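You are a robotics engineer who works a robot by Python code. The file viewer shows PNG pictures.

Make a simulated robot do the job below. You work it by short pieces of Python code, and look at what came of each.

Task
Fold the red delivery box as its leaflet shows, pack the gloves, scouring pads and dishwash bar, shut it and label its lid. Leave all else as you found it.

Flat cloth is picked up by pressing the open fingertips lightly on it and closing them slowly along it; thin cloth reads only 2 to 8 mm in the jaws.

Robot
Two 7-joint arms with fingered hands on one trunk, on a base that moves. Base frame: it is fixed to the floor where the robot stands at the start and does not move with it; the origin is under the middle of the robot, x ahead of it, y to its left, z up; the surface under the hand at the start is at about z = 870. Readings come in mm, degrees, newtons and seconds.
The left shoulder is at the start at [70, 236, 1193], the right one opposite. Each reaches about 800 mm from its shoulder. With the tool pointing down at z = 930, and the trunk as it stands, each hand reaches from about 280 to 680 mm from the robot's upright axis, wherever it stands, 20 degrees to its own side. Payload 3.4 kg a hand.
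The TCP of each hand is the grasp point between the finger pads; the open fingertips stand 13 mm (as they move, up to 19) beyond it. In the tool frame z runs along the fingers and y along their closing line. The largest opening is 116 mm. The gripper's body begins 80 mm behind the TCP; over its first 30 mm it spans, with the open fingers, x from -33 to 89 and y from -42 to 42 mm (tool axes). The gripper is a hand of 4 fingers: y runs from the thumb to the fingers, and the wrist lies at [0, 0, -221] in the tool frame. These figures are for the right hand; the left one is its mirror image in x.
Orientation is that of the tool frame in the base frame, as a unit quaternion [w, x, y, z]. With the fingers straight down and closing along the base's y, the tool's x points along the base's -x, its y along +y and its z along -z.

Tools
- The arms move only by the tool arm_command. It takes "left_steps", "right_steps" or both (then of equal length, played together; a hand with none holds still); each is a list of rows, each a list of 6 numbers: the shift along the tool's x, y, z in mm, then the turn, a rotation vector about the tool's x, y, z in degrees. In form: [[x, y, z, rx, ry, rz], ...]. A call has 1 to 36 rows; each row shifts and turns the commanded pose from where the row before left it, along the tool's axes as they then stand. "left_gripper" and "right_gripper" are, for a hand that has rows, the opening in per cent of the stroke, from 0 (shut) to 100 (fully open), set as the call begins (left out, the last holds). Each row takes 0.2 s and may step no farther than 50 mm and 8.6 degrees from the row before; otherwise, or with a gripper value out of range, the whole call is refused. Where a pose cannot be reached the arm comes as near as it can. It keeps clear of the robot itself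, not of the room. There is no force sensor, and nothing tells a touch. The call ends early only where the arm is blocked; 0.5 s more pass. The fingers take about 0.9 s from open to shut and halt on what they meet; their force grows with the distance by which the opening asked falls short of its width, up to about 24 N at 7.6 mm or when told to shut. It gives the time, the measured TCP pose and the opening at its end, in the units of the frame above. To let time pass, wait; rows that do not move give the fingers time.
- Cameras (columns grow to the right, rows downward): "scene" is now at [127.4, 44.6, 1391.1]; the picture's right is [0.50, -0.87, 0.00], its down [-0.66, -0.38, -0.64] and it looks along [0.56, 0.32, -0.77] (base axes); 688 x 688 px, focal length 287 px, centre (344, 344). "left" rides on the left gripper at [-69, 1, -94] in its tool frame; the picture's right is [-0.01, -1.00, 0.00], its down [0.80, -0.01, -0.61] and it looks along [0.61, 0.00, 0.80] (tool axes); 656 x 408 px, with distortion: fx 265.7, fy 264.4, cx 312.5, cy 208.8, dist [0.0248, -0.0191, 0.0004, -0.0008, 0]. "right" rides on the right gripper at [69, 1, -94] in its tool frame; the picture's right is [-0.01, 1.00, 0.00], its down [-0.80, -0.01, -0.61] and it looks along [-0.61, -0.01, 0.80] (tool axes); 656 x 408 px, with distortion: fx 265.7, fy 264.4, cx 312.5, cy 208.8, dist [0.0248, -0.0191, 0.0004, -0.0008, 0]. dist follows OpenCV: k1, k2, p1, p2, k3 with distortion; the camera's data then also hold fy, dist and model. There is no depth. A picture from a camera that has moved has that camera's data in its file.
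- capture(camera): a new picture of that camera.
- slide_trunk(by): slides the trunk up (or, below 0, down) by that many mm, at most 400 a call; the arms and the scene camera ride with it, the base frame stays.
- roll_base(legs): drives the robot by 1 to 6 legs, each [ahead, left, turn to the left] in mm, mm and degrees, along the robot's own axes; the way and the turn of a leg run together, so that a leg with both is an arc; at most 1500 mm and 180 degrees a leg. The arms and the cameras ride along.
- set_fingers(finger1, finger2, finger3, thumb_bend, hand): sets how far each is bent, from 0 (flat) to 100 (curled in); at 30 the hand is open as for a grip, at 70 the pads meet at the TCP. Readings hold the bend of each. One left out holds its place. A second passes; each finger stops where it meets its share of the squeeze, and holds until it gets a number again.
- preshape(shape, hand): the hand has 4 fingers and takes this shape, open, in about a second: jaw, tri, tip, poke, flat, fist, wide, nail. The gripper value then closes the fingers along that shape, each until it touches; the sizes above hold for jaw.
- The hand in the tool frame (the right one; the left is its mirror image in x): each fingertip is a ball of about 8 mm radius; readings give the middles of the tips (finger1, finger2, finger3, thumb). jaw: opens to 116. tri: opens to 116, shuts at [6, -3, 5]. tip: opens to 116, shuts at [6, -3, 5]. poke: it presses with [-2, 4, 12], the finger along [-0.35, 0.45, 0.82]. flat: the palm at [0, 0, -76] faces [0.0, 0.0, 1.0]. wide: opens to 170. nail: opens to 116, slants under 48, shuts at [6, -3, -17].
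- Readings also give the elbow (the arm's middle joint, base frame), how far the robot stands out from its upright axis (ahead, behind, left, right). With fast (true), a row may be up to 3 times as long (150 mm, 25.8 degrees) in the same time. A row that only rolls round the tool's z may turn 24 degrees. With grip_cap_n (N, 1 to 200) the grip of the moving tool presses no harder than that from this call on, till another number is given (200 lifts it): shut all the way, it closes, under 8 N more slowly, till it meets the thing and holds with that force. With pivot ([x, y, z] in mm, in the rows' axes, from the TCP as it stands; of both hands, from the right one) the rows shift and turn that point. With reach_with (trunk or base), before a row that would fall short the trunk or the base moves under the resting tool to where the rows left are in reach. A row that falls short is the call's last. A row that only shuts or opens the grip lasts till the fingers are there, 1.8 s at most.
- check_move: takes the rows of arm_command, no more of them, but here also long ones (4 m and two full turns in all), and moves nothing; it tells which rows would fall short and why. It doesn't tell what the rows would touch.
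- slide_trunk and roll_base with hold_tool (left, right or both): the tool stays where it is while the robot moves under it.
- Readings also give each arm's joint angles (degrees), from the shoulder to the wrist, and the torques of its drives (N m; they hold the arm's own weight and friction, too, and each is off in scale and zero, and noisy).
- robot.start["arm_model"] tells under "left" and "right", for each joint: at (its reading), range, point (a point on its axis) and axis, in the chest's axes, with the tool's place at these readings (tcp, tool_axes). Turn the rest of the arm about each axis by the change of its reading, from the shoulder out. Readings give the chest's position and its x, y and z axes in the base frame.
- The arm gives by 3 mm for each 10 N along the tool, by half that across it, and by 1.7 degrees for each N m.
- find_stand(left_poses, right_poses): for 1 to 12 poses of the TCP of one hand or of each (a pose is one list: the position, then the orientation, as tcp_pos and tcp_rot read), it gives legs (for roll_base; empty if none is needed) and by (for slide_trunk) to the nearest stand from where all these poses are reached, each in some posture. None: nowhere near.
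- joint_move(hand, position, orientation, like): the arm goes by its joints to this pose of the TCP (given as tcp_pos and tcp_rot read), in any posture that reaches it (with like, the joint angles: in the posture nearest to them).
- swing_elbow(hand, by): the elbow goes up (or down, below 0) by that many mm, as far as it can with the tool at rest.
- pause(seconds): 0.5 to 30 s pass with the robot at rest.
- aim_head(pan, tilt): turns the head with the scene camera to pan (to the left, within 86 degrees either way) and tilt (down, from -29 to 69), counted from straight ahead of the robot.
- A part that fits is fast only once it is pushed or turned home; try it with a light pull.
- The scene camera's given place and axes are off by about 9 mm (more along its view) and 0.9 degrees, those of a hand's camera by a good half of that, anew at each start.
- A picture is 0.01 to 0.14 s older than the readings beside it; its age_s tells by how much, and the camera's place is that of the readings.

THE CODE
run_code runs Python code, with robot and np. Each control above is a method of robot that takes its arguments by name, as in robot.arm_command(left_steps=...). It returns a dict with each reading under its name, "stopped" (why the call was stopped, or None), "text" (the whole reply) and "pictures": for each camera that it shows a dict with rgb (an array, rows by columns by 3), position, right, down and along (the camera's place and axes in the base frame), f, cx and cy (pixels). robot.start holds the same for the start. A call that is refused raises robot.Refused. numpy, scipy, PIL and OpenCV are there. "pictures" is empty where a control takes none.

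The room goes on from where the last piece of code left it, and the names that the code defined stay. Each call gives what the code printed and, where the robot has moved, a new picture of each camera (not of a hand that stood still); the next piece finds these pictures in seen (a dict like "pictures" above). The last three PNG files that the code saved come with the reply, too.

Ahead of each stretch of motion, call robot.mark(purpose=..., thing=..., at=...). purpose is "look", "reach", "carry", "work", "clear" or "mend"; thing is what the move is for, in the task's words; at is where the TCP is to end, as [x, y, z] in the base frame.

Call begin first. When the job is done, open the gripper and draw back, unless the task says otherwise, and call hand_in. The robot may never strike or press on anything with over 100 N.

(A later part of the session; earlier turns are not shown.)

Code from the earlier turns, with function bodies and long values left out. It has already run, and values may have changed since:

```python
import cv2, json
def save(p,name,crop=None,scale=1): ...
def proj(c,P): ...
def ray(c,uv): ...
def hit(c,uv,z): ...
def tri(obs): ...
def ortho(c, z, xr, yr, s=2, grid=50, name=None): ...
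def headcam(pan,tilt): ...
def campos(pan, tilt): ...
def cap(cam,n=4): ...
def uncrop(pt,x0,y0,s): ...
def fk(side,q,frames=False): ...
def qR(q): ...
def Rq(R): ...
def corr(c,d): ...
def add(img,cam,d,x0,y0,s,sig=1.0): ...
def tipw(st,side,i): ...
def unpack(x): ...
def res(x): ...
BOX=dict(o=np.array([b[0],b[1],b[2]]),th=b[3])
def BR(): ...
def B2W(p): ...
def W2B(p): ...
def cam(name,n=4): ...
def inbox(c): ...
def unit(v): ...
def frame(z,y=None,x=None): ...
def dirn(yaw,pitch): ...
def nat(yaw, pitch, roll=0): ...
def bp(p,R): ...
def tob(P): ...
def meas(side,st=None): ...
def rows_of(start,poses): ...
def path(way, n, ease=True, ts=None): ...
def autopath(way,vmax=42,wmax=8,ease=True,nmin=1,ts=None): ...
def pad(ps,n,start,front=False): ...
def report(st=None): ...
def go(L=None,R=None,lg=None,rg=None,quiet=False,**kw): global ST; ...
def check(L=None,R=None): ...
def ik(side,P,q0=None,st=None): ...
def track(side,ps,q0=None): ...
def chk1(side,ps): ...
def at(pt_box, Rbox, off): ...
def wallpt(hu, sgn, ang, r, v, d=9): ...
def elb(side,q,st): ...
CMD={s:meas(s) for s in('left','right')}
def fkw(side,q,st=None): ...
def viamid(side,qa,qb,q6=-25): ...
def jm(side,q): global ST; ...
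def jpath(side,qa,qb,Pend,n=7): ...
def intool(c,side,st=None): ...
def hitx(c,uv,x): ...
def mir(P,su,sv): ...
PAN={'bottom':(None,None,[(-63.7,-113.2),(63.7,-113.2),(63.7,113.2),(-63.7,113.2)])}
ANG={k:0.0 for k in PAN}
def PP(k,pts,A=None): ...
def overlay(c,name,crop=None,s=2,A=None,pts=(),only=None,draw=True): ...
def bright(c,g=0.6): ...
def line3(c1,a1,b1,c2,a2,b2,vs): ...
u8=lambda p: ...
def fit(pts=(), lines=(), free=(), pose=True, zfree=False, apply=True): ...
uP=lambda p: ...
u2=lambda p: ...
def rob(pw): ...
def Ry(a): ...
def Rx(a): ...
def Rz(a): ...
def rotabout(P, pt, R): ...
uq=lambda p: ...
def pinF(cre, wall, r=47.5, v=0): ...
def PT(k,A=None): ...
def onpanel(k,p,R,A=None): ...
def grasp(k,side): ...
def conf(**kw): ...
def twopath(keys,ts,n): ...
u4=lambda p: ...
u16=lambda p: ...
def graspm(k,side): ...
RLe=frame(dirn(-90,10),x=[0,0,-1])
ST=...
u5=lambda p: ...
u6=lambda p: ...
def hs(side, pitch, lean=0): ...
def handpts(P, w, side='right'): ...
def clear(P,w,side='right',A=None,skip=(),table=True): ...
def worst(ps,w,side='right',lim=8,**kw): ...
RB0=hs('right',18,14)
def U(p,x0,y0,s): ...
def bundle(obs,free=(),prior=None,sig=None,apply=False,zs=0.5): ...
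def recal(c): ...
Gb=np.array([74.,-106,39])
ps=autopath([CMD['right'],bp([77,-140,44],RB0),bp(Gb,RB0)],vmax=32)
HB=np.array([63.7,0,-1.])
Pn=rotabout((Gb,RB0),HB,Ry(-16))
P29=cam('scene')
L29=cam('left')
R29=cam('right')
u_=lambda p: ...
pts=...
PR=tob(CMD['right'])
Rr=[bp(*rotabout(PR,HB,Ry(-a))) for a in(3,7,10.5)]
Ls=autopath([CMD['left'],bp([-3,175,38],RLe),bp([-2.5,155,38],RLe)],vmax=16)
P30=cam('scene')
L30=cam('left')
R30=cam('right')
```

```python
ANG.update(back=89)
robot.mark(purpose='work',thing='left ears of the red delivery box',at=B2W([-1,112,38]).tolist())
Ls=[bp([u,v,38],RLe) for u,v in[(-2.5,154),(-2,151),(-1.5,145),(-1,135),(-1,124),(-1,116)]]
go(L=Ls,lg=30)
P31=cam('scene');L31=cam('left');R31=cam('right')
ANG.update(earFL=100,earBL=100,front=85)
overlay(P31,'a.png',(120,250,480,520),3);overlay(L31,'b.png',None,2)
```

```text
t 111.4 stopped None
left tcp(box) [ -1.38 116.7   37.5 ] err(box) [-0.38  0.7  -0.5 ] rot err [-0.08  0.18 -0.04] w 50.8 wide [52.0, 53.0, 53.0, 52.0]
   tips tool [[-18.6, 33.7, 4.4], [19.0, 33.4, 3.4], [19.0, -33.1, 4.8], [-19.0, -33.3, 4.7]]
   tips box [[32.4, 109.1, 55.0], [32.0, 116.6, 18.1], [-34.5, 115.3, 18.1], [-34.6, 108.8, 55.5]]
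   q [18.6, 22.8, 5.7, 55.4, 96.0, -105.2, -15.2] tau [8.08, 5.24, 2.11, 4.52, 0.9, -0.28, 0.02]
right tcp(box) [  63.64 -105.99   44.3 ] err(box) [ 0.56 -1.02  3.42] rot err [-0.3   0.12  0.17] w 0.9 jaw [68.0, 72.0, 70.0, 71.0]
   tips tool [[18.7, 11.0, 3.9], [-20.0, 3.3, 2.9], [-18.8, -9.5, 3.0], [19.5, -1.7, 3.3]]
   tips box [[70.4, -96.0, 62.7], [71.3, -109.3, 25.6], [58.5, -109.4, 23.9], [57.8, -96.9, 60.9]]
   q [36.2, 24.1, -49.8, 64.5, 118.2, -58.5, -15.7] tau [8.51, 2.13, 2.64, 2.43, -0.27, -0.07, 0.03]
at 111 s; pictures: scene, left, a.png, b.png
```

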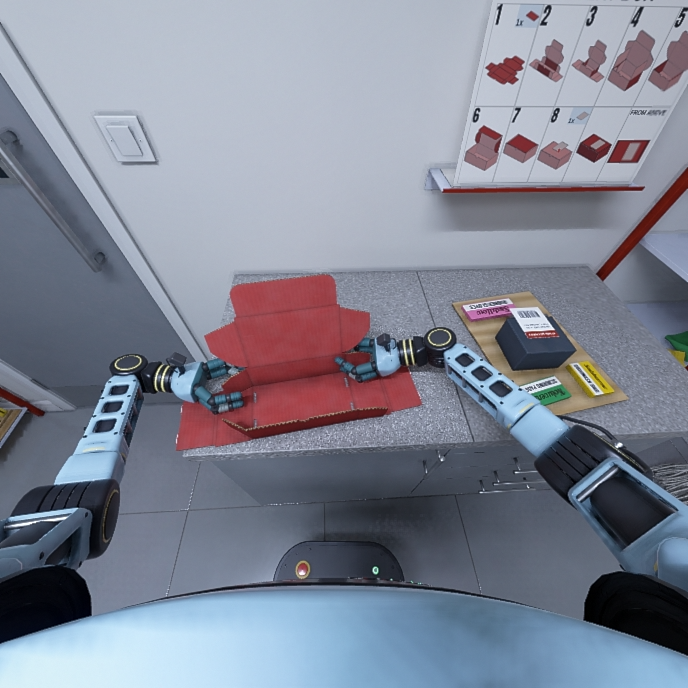

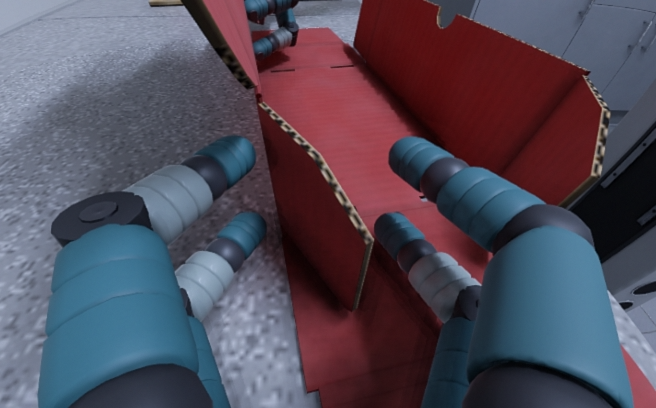

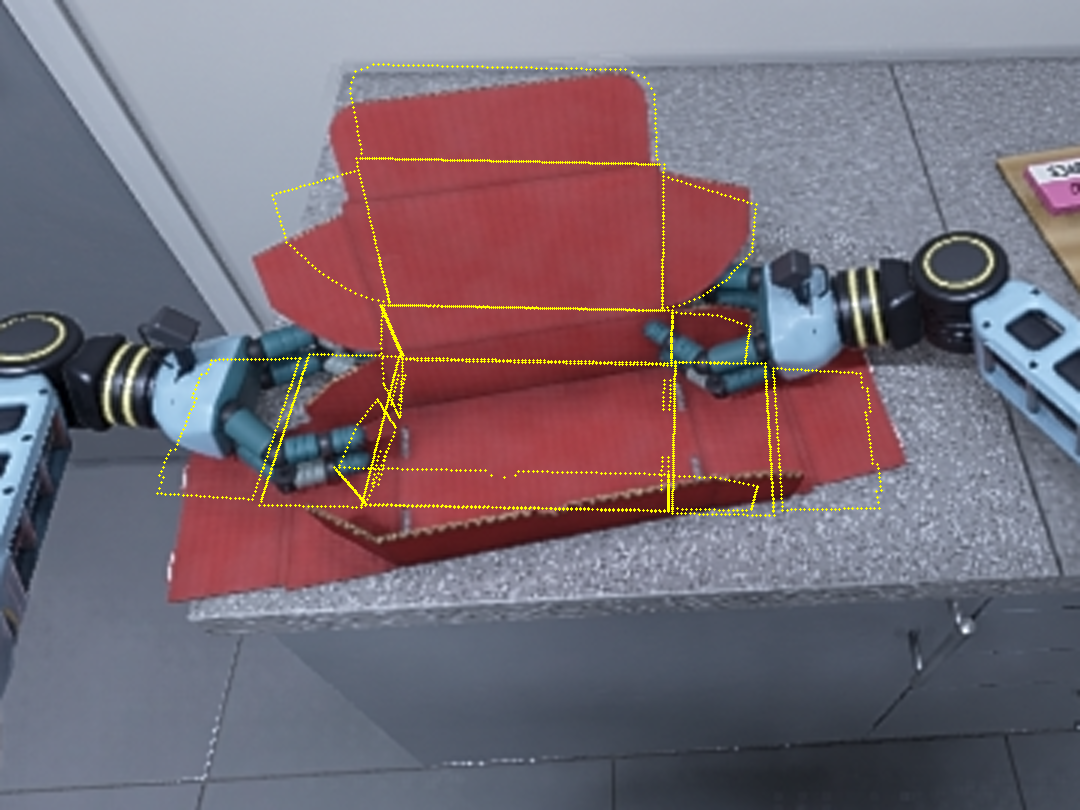

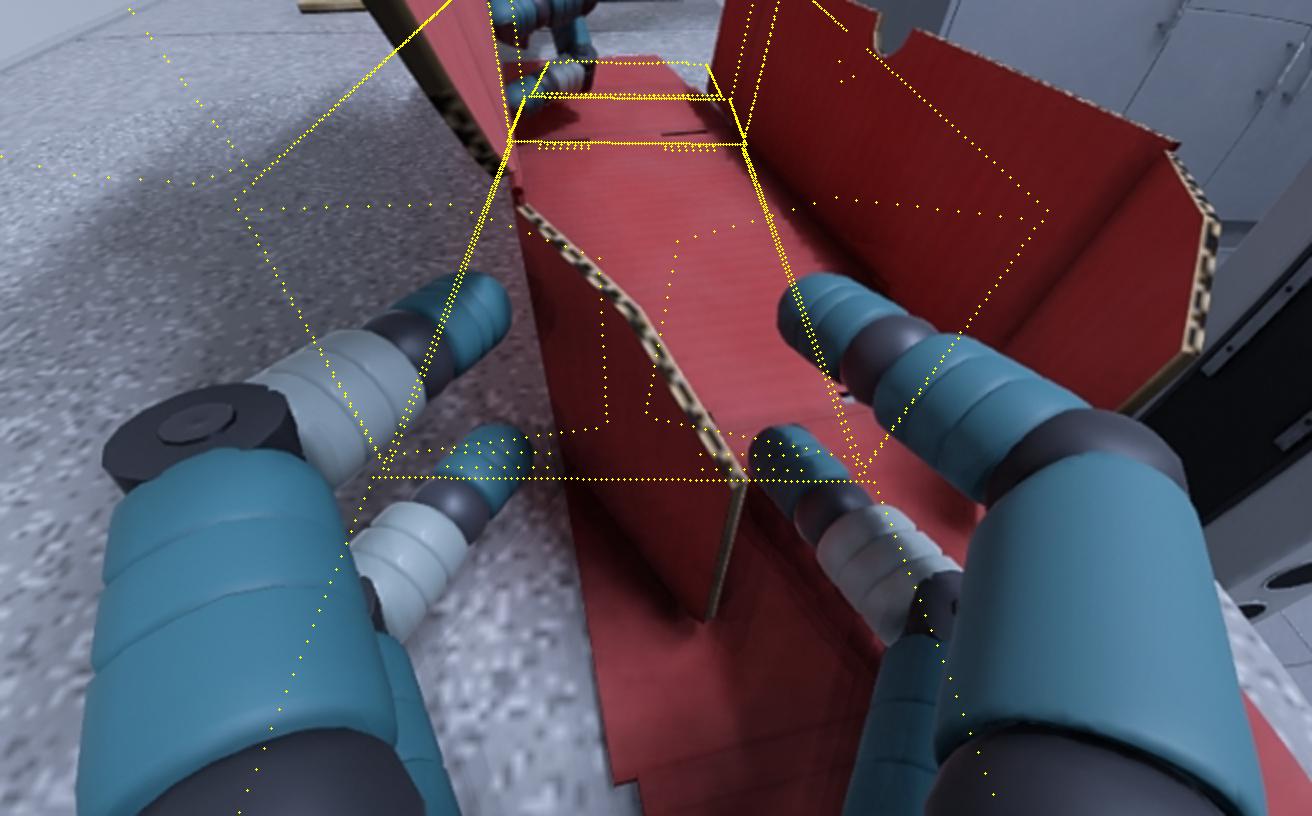

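```python
save(P31,'a.png',(160,340,440,470),5);save(L31,'b.png',(200,0,656,408),3);save(R31,'c.png',None,2)
```

```text
at 111 s; pictures: a.png, b.png, c.png
```

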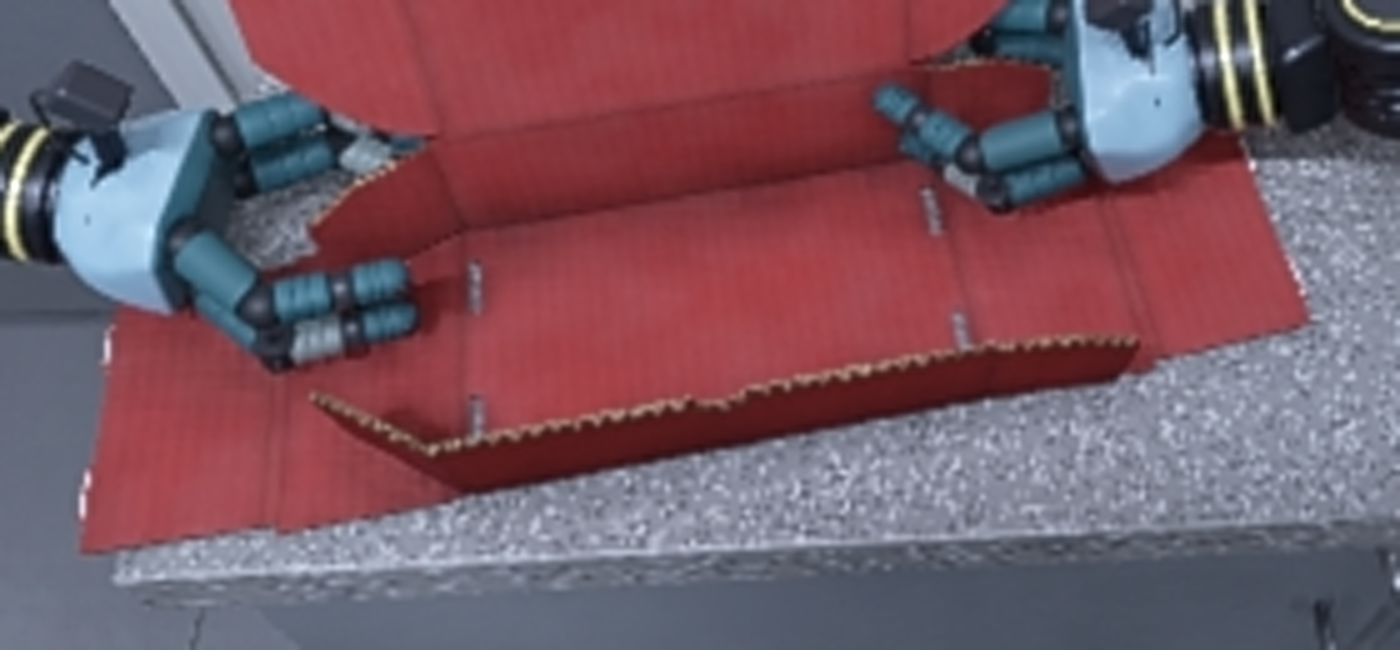

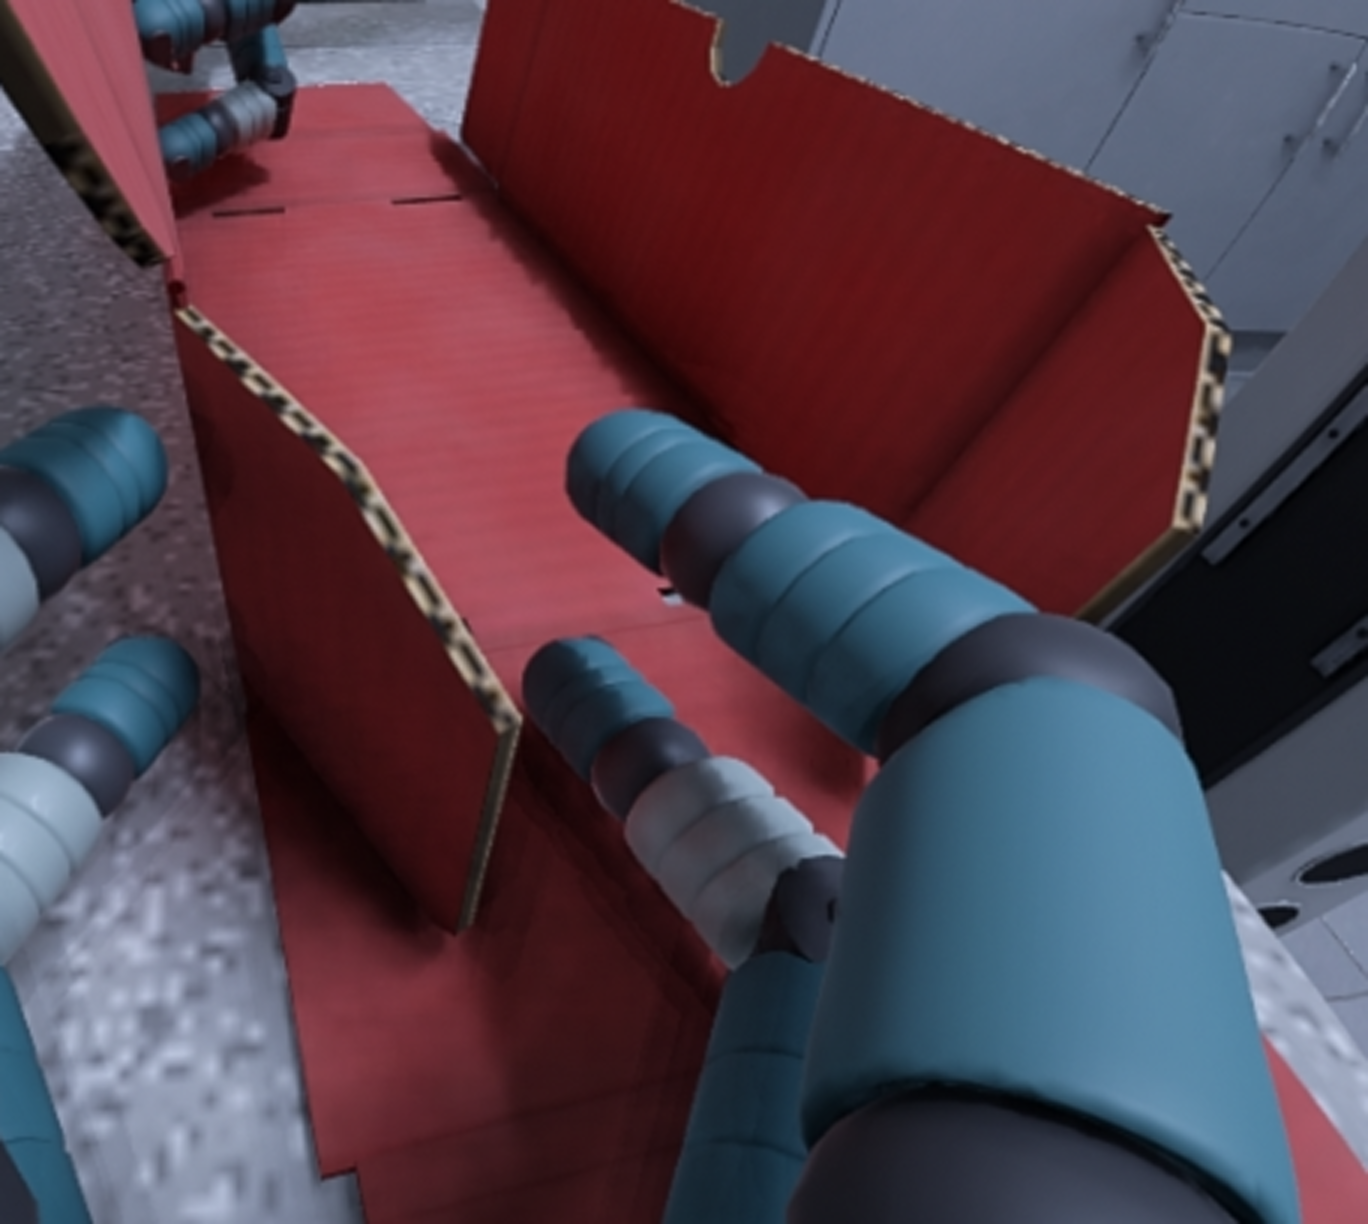

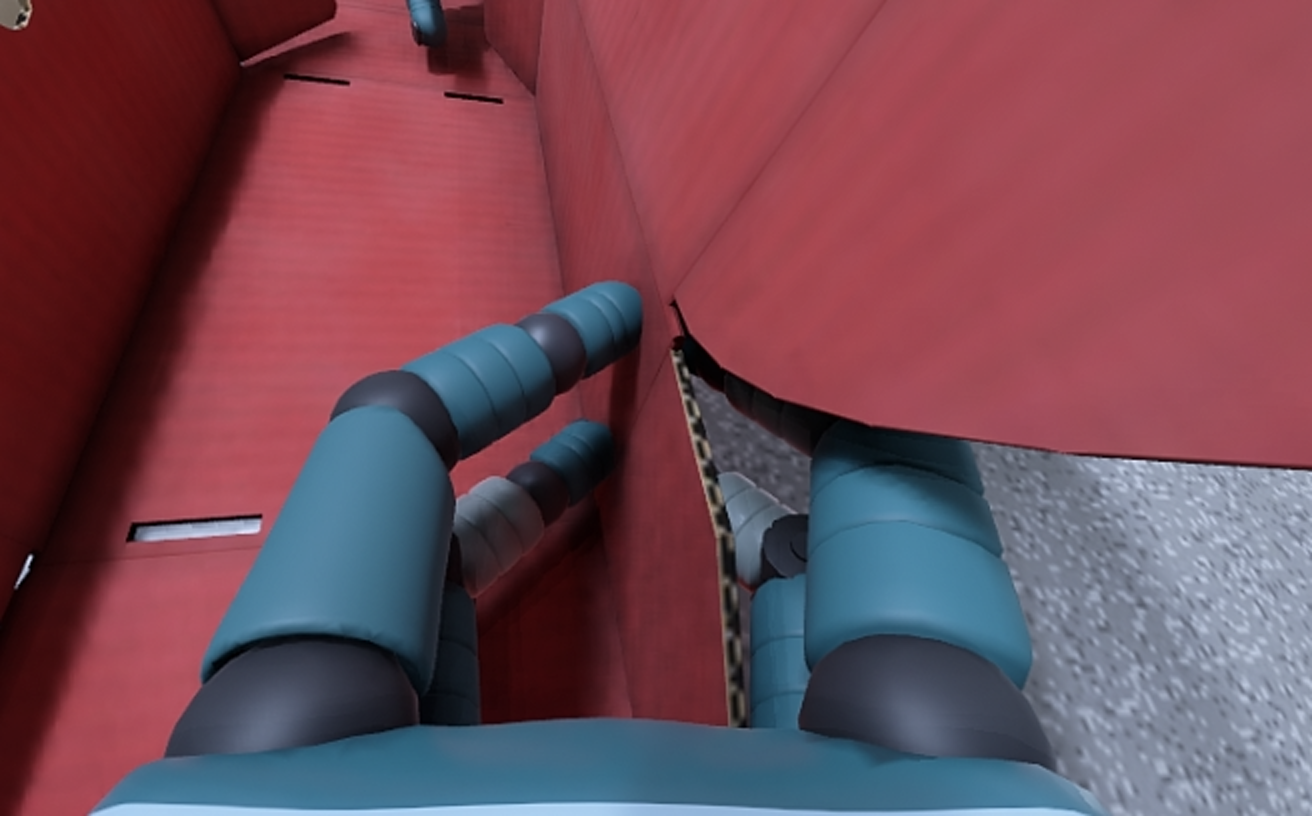

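```python
sP=lambda p:uncrop(p,160,340,5);sL=lambda p:uncrop(p,200,0,3)
pts=[(P31,'inL',(-58,264.4),sP((80,551))),(P31,'inR',(-58,-264.4),sP((1309,320))),(P31,'bottom',(20.6,107),sP((476,308))),(P31,'bottom',(47,107),sP((475,261))),(P31,'bottom',(47,-107),sP((926,187))),(P31,'bottom',(20.6,-107),sP((938,235))),
(L31,'outL',(65.3,187),sL((322,1177))),(L31,'bottom',(47,-107),sL((213,214))),(L31,'bottom',(20.6,-107),sL((285,210))),(L31,'bottom',(-20.6,-107),sL((392,202))),(L31,'bottom',(-47,-107),sL((461,197))),
(L31,'earBL',(119.5,170),sL((519,720))),(L31,'earBL',(70,170),sL((472,925))),(L31,'earFL',(-119.5,170),sL((1175,526))),(L31,'earFL',(-133,144),sL((1207,320))),(L31,'front',(-137.2,110),sL((1160,217))),
(R31,'bottom',(-47,107),u_((284,76))),(R31,'bottom',(-20.6,107),u_((349,82))),(R31,'bottom',(20.6,107),u_((445,95))),(R31,'bottom',(47,107),u_((503,101))),(R31,'bottom',(-47,-107),u_((128,533))),(R31,'bottom',(-20.6,-107),u_((261,523)))]
BOX['th']+=12;BOX['o']=BOX['o']+BR()@np.array([-20,-10,0]);ANG.update(earFL=35,earBL=20,front=79)
fit(pts=pts,free=['front','back','earFL','earBL'])
overlay(P31,'a.png',(120,250,480,520),3);overlay(L31,'b.png',None,2);overlay(R31,'c.png',None,2);report();print(rob(BOX['o']))
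```

```text
shift(box) [-4.65 -2.45 -0.  ] turn 0.43 {'front': np.float64(82.8), 'back': np.float64(87.4), 'earFL': np.float64(36.5), 'earBL': np.float64(22.9)}
 res [-0.6  0.2 -0.6  0.2 -1.1  0.5 -1.  -0.3 -1.  -0.6 -1.1 -0.8 -1.9 -0.2 -1.3  0.  -1.3 -0.3 -0.8 -0.2 -1.4 -0.1  0.  -2.3 -0.6  0.7  0.3 -0.4 -0.2 -0.6 -0.8
 -3.5 -1.5 -2.2 -1.4 -1.6 -1.6 -2.7 -2.  -2.3 -0.1 -5.5 -2.3 -5.1]
{'o': array([541.63, 436.36, 870.  ]), 'th': np.float64(-1.576670463311658)}
t 111.4 stopped None
left tcp(box) [ 48.51 126.52  37.5 ] err(box) [-0.22  0.76 -0.5 ] rot err [-0.04  0.2  -0.04] w 50.8 wide [52.0, 53.0, 53.0, 52.0]
   tips tool [[-18.6, 33.7, 4.4], [19.0, 33.4, 3.4], [19.0, -33.1, 4.8], [-19.0, -33.3, 4.7]]
   tips box [[79.8, 111.9, 55.0], [81.0, 119.2, 18.1], [15.8, 132.3, 18.1], [14.3, 126.0, 55.5]]
   q [18.6, 22.8, 5.7, 55.4, 96.0, -105.2, -15.2] tau [8.08, 5.24, 2.11, 4.52, 0.9, -0.28, 0.02]
right tcp(box) [  64.08 -104.94   44.3 ] err(box) [ 0.33 -1.12  3.42] rot err [-0.26  0.19  0.17] w 0.9 jaw [68.0, 72.0, 70.0, 71.0]
   tips tool [[18.7, 11.0, 3.9], [-20.0, 3.3, 2.9], [-18.8, -9.5, 3.0], [19.5, -1.7, 3.3]]
   tips box [[72.9, -96.6, 62.7], [70.8, -109.8, 25.6], [58.3, -107.2, 23.9], [60.4, -94.8, 60.9]]
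   q [36.2, 24.1, -49.8, 64.5, 118.2, -58.5, -15.7] tau [8.51, 2.13, 2.64, 2.43, -0.27, -0.07, 0.03]
[430.31  88.6  870.  ]
at 111 s; pictures: a.png, b.png, c.png
```

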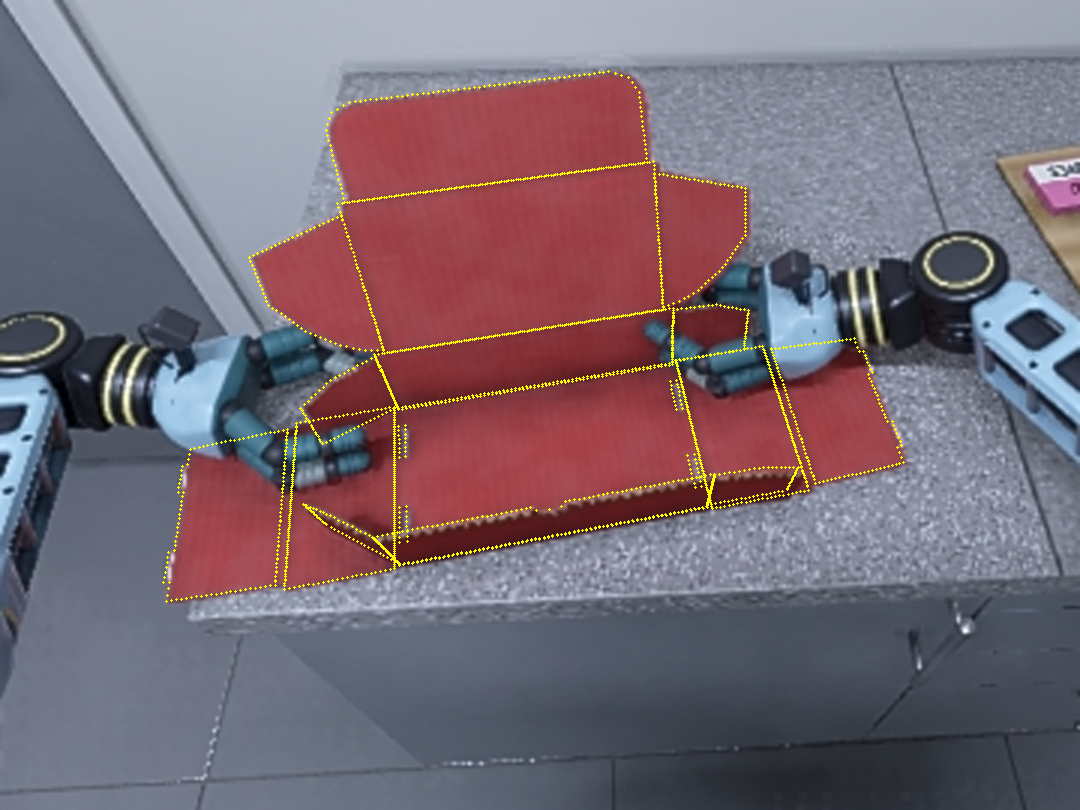

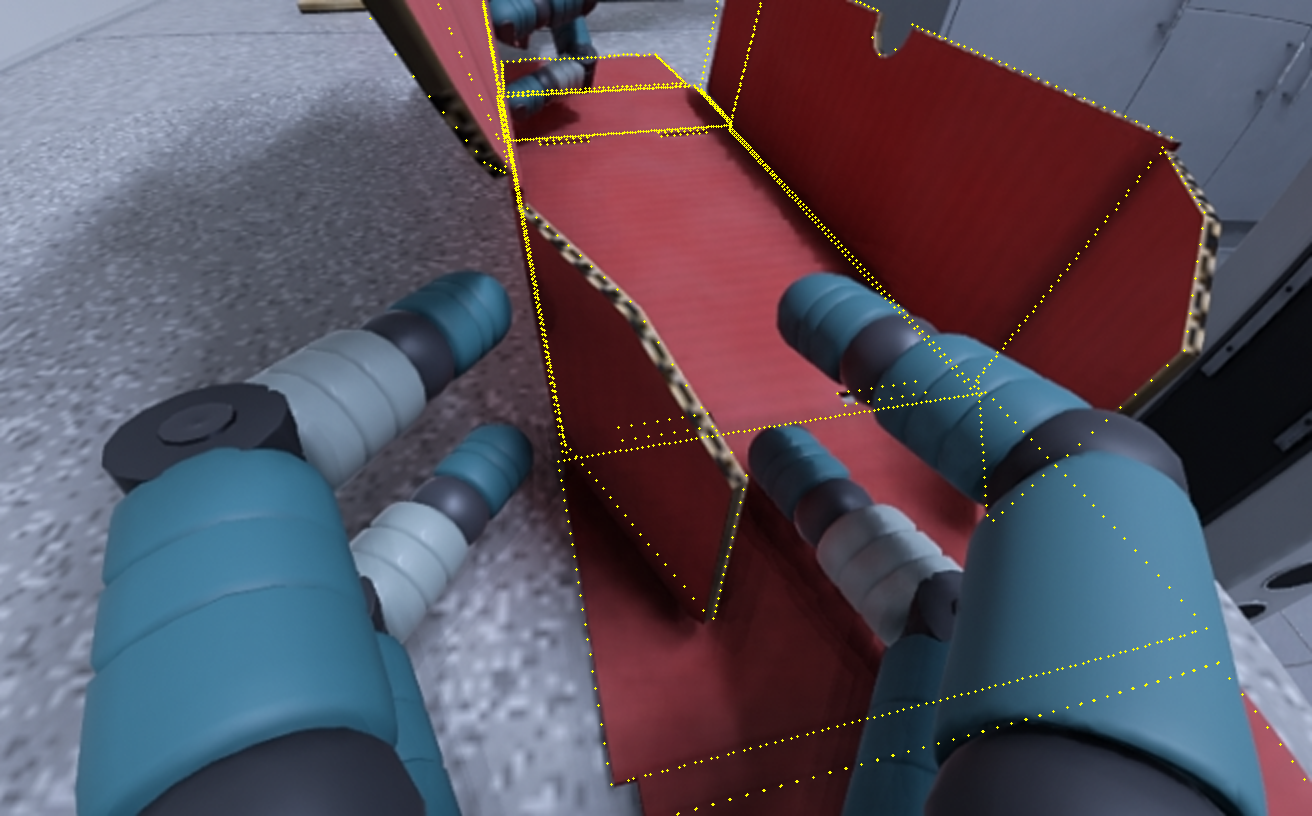

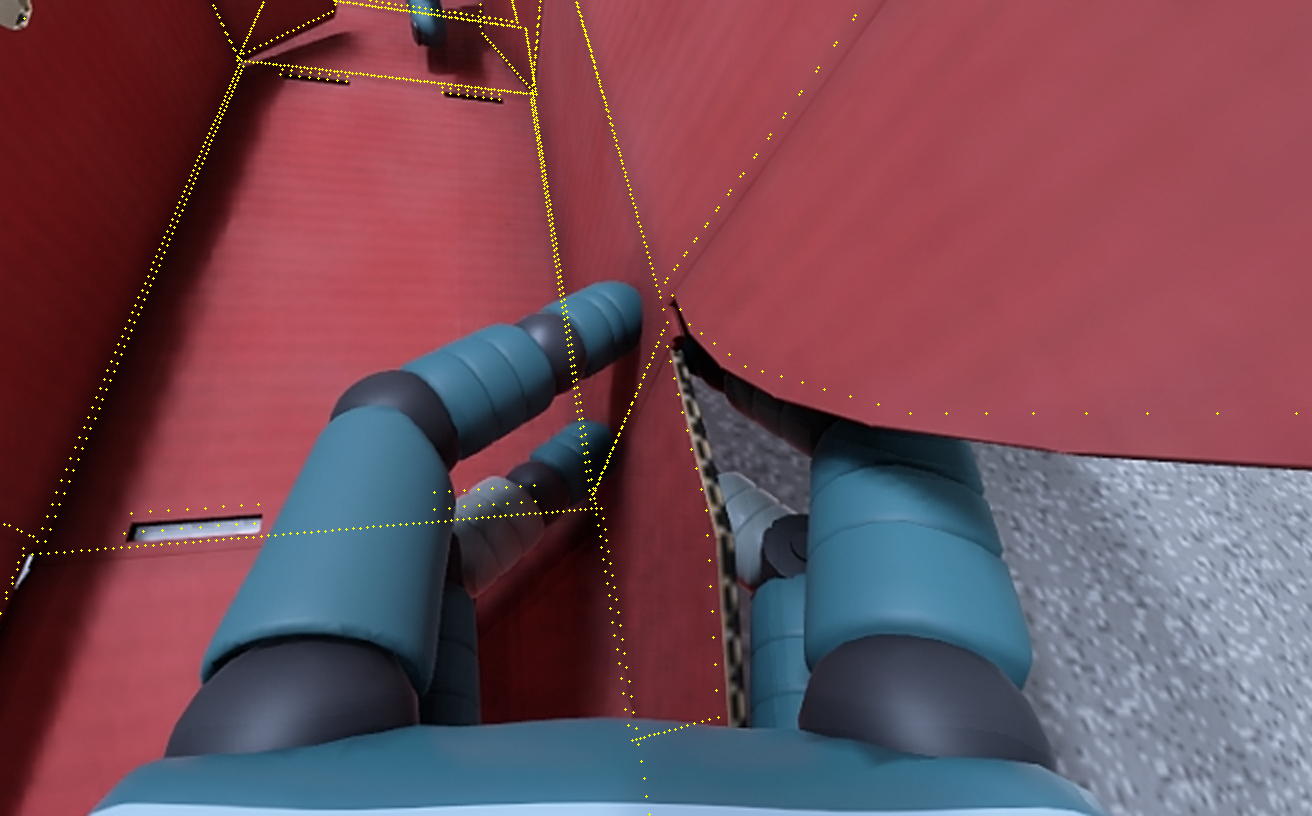

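```python
ANG.update(front=82,back=88)
RL60=hs('left',60)
def lead(u,v,z,R=RL60,side='left'): return at([u,v,z],R,[-19 if side=='left' else 19,0,4.5])
way=[CMD['left'],bp([40,165,40],Rz(-9)@hs('left',22)),lead(8,184,40,Rz(-2)@hs('left',48)),lead(-2,172,34),lead(-2,144,33)]
ps=autopath(way,vmax=30,wmax=8.3)
worst(ps,[60,85]+[114]*30,'left',lim=9)
print(chk1('left',ps));print(track('left',ps)[[0,len(ps)//2,-1]].round(0))
# ear angles that the hand model would give along the push
def earang(P,w,k,side='left'):
    C_,r_=handpts(P,w,side)
    for a in range(150,10,-1):
        T=PT(k,dict(ANG,**{k:a}));Q=(C_-T[:3,3])@T[:3,:3];poly=np.array(PAN[k][2],np.float32)
        d2=np.array([max(0,-cv2.pointPolygonTest(poly,(float(q[0]),float(q[1])),True)) for q in Q])
        d=np.hypot(d2,np.maximum(0,np.abs(Q[:,2]+1)-1))-r_
        if d.min()<0: i=d.argmin();return a,int(i),Q[i,:2].round().tolist()
for v,c in[(144,65),(143,56),(140,47),(136,38),(131,31),(120,31),(110,31),(100,31),(92,31),(86,31)]:
    P=lead(-2,v,33);print(v,c,earang(P,2*c-16,'earFL'),earang(P,2*c-16,'earBL'),{k:round(x) for k,x in clear(P,2*c-16,'left',skip=('earFL','earBL')).items() if x<8})
```

```text
0 [ 47. 137.  39.] {}
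1 [ 43. 157.  40.] {}
2 [ 36. 174.  39.] {'earFL': 4}
3 [ 27. 188.  37.] {}
4 [ 17. 198.  33.] {'inL': 8}
5 [  8. 201.  31.] {'table': 8, 'inL': 6}
6 [  0. 196.  29.] {'table': 8, 'inL': 7}
7 [ -2. 183.  28.] {'table': 8, 'earBL': 8, 'stripL': 7, 'inL': 6}
8 [ -2. 163.  27.] {'table': 8, 'earFL': 8, 'earBL': -1, 'outL': 6}
every row is in reach
[[ 17.  36. -13.  59. 115. -94. -16.   0.]
 [ -5.  59.  -8.  93. 108. -72.   3.   0.]
 [  1.  67. -21. 112.  85. -63.  34.   0.]]
144 65 (26, 3, [-126.0, 162.0]) (24, 13, [127.0, 161.0]) {'table': 8, 'outL': 6}
143 56 (32, 0, [-96.0, 143.0]) (33, 10, [97.0, 143.0]) {'table': 8, 'outL': 6}
140 47 (47, 0, [-95.0, 144.0]) (48, 10, [97.0, 145.0]) {'table': 8, 'outL': 6}
136 38 (61, 0, [-94.0, 147.0]) (61, 10, [96.0, 148.0]) {'table': 8, 'outL': 6}
131 31 (72, 0, [-93.0, 150.0]) (72, 10, [96.0, 151.0]) {'table': 8, 'outL': 6}
120 31 (88, 0, [-93.0, 145.0]) (88, 10, [96.0, 146.0]) {'table': 8, 'outL': 6}
110 31 (105, 0, [-93.0, 144.0]) (104, 10, [96.0, 145.0]) {'table': 8, 'outL': 6}
100 31 (120, 0, [-93.0, 145.0]) (119, 10, [96.0, 146.0]) {'table': 8, 'outL': 6}
92 31 (130, 0, [-93.0, 149.0]) (129, 10, [96.0, 149.0]) {'table': 8, 'outL': 6}
86 31 (136, 0, [-93.0, 152.0]) (136, 10, [96.0, 152.0]) {'table': 8, 'bottom': 7, 'outL': 6}
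at 111 s; pictures: scene
```

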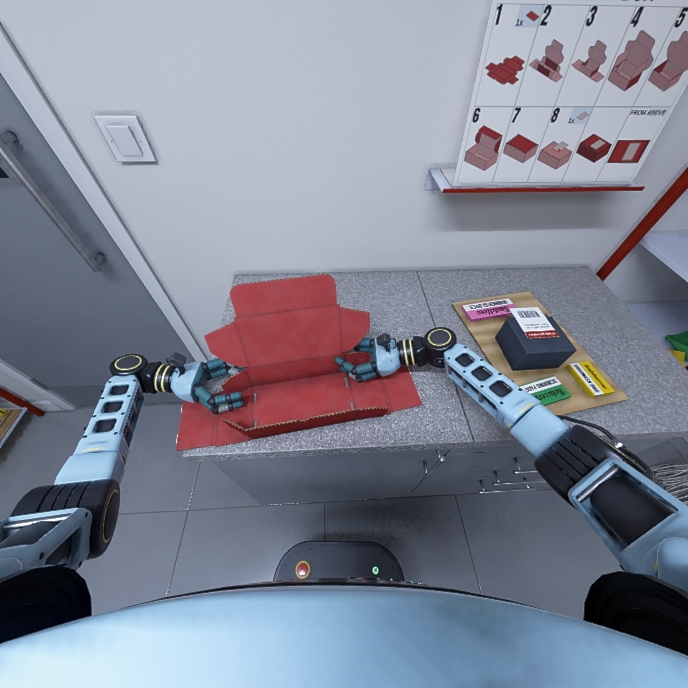

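```python
way=[CMD['left'],bp([40,166,40],Rz(-9)@hs('left',22)),lead(8,186,40,Rz(-2)@hs('left',48)),lead(-1,172,34),lead(-1,143,33)]
ps=autopath(way,vmax=30,wmax=8.3)
robot.mark(purpose='mend',thing='left ears of the red delivery box',at=ps[-1][0].tolist())
go(L=ps,lg=71)
P32=cam('scene');L32=cam('left')
overlay(P32,'a.png',(120,250,480,520),3);overlay(L32,'b.png',None,2)
```

```text
t 113.8 stopped None
left tcp(box) [ -1.57 161.36  27.5 ] err(box) [-0.57 -0.35  0.11] rot err [-0.18  0.11  0.12] w 122.6 wide [28.0, 28.0, 28.0, 31.0]
   tips tool [[-19.0, 67.6, 3.3], [19.0, 68.1, 3.3], [18.6, -68.0, 3.4], [-18.8, -68.3, 3.8]]
   tips box [[66.1, 143.4, 34.1], [66.5, 176.3, 15.0], [-69.6, 175.6, 15.3], [-69.8, 143.1, 33.8]]
   q [-6.8, 35.5, 3.3, 112.9, 64.4, -90.6, 26.6] tau [5.08, 4.66, 3.32, 3.95, 0.59, 0.25, -0.06]
right tcp(box) [  64.08 -104.94   44.3 ] err(box) [ 0.33 -1.12  3.42] rot err [-0.26  0.19  0.17] w 0.8 jaw [68.0, 72.0, 70.0, 71.0]
   tips tool [[18.7, 11.0, 3.9], [-20.0, 3.3, 2.9], [-18.8, -9.5, 3.0], [19.5, -1.7, 3.3]]
   tips box [[72.9, -96.6, 62.7], [70.8, -109.8, 25.6], [58.3, -107.2, 23.9], [60.4, -94.8, 60.9]]
   q [36.3, 24.0, -49.8, 64.3, 118.2, -58.5, -15.8] tau [8.58, 1.86, 2.62, 2.28, -0.23, -0.19, 0.04]
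at 114 s; pictures: scene, left, a.png, b.png
```

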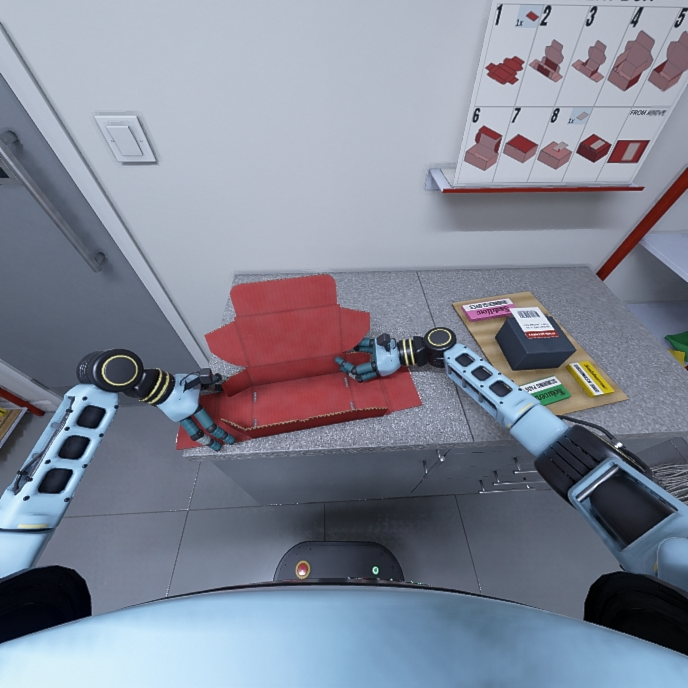

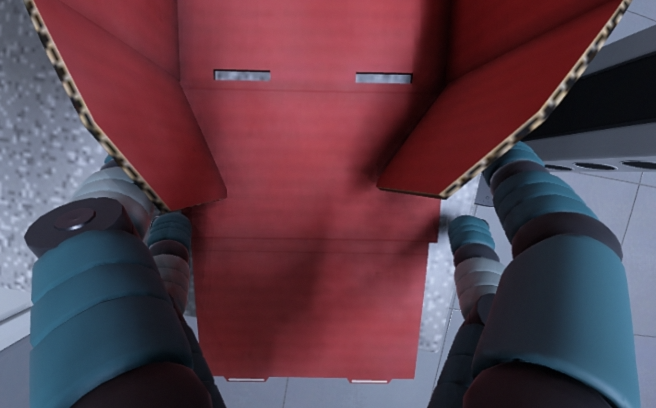

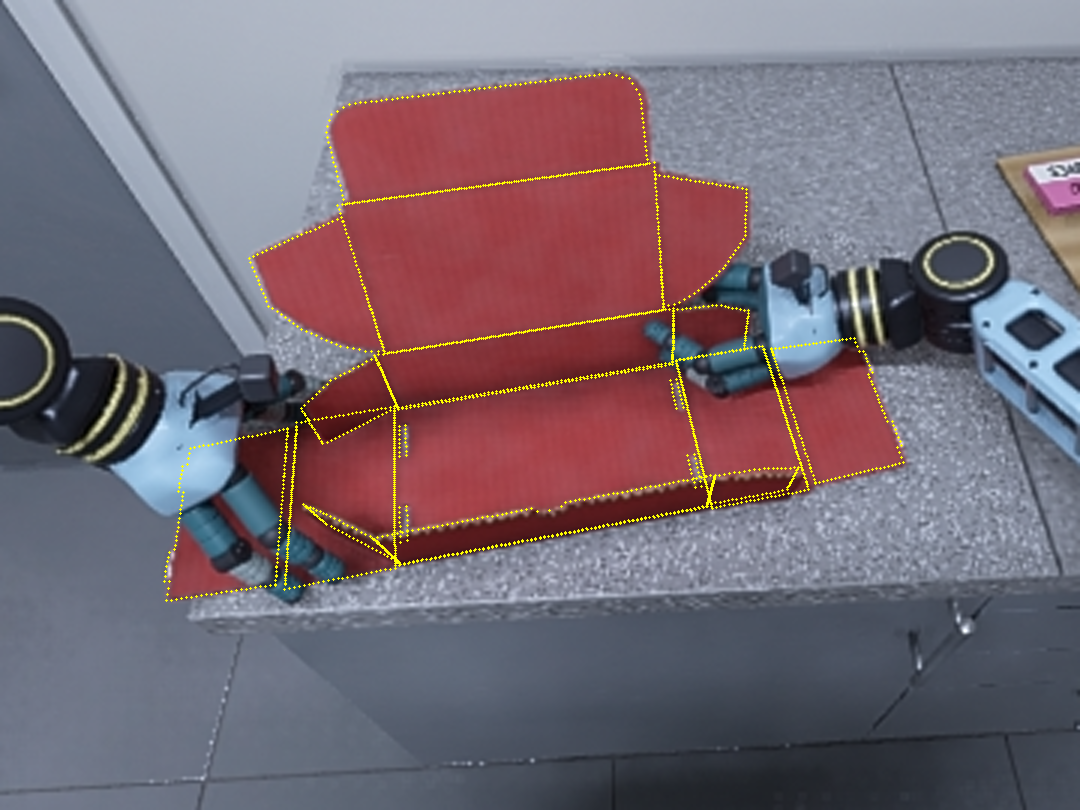

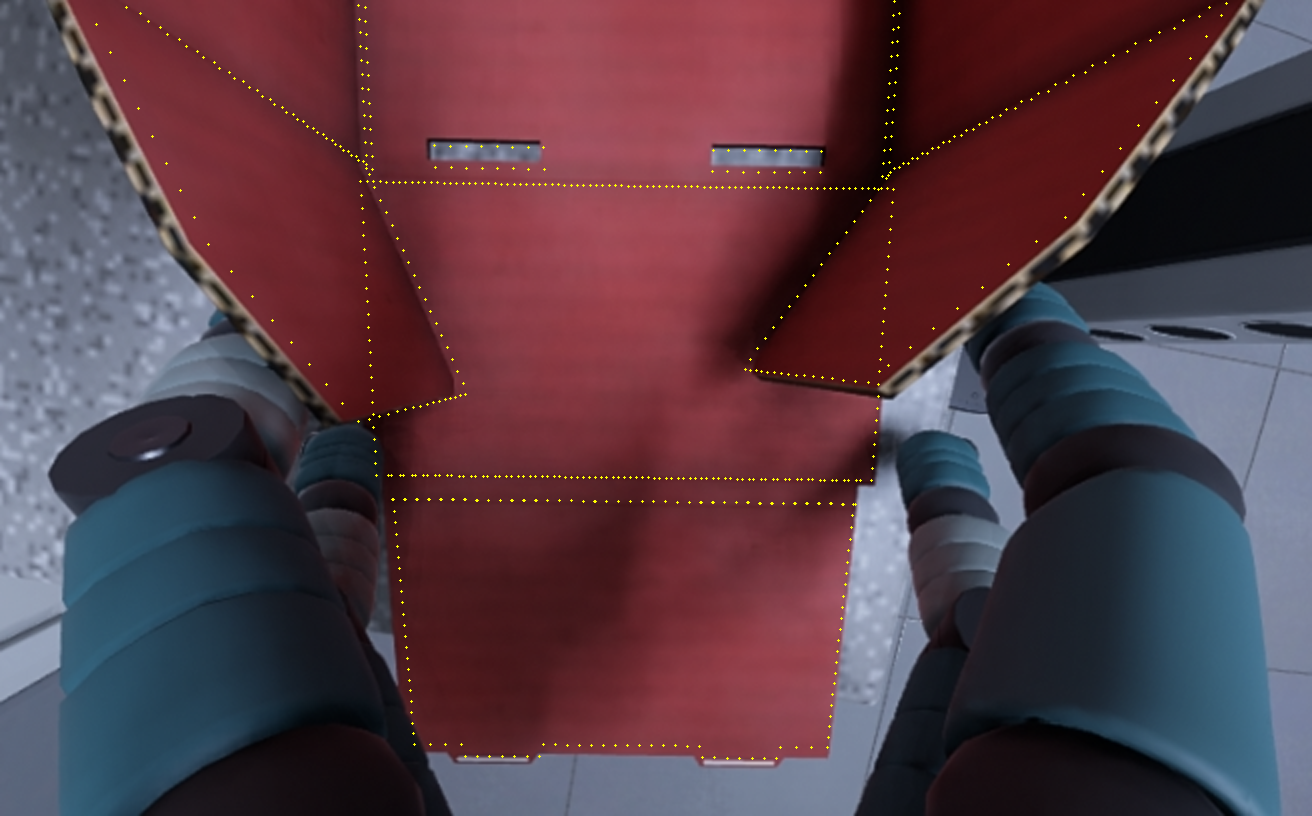

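```python
Ls=[lead(-2,v,33) for v in(141,137,131,124,118,114)]
robot.mark(purpose='work',thing='left ears of the red delivery box',at=Ls[-1][0].tolist())
go(L=Ls,lg=27)
P33=cam('scene');L33=cam('left')
ANG.update(earFL=98,earBL=98,front=85)
overlay(P33,'a.png',(120,250,480,520),3);overlay(L33,'b.png',None,2)
```

```text
t 115.6 stopped None
left tcp(box) [ -1.01 133.76  26.5 ] err(box) [ 0.99  1.06 -0.89] rot err [-0.33 -0.01  0.32] w 35.2 wide [58.0, 63.0, 63.0, 57.0]
   tips tool [[-19.1, 24.9, 5.7], [18.8, 18.7, 3.0], [18.9, -18.9, 3.5], [-18.0, -26.5, 3.8]]
   tips box [[24.0, 114.5, 31.2], [17.6, 148.6, 14.4], [-20.0, 148.2, 13.9], [-27.4, 116.2, 32.3]]
   q [-4.5, 33.5, -1.2, 113.9, 61.4, -90.0, 30.2] tau [4.73, 4.21, 2.98, 5.01, 0.88, 0.29, -0.06]
right tcp(box) [  64.16 -104.23   43.4 ] err(box) [ 0.41 -0.42  2.52] rot err [-0.24  0.2   0.58] w 1.4 jaw [68.0, 71.0, 71.0, 72.0]
   tips tool [[18.8, 11.9, 3.7], [-18.7, 5.8, 3.3], [-19.6, -8.0, 1.8], [19.5, -1.7, 3.3]]
   tips box [[73.7, -96.2, 62.2], [73.2, -108.7, 26.3], [59.7, -108.1, 23.0], [60.4, -94.1, 60.1]]
   q [36.5, 23.9, -49.9, 63.9, 118.3, -59.1, -16.0] tau [9.27, 1.41, 3.1, 2.1, -0.21, 0.33, 0.16]
at 116 s; pictures: scene, left, a.png, b.png
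```

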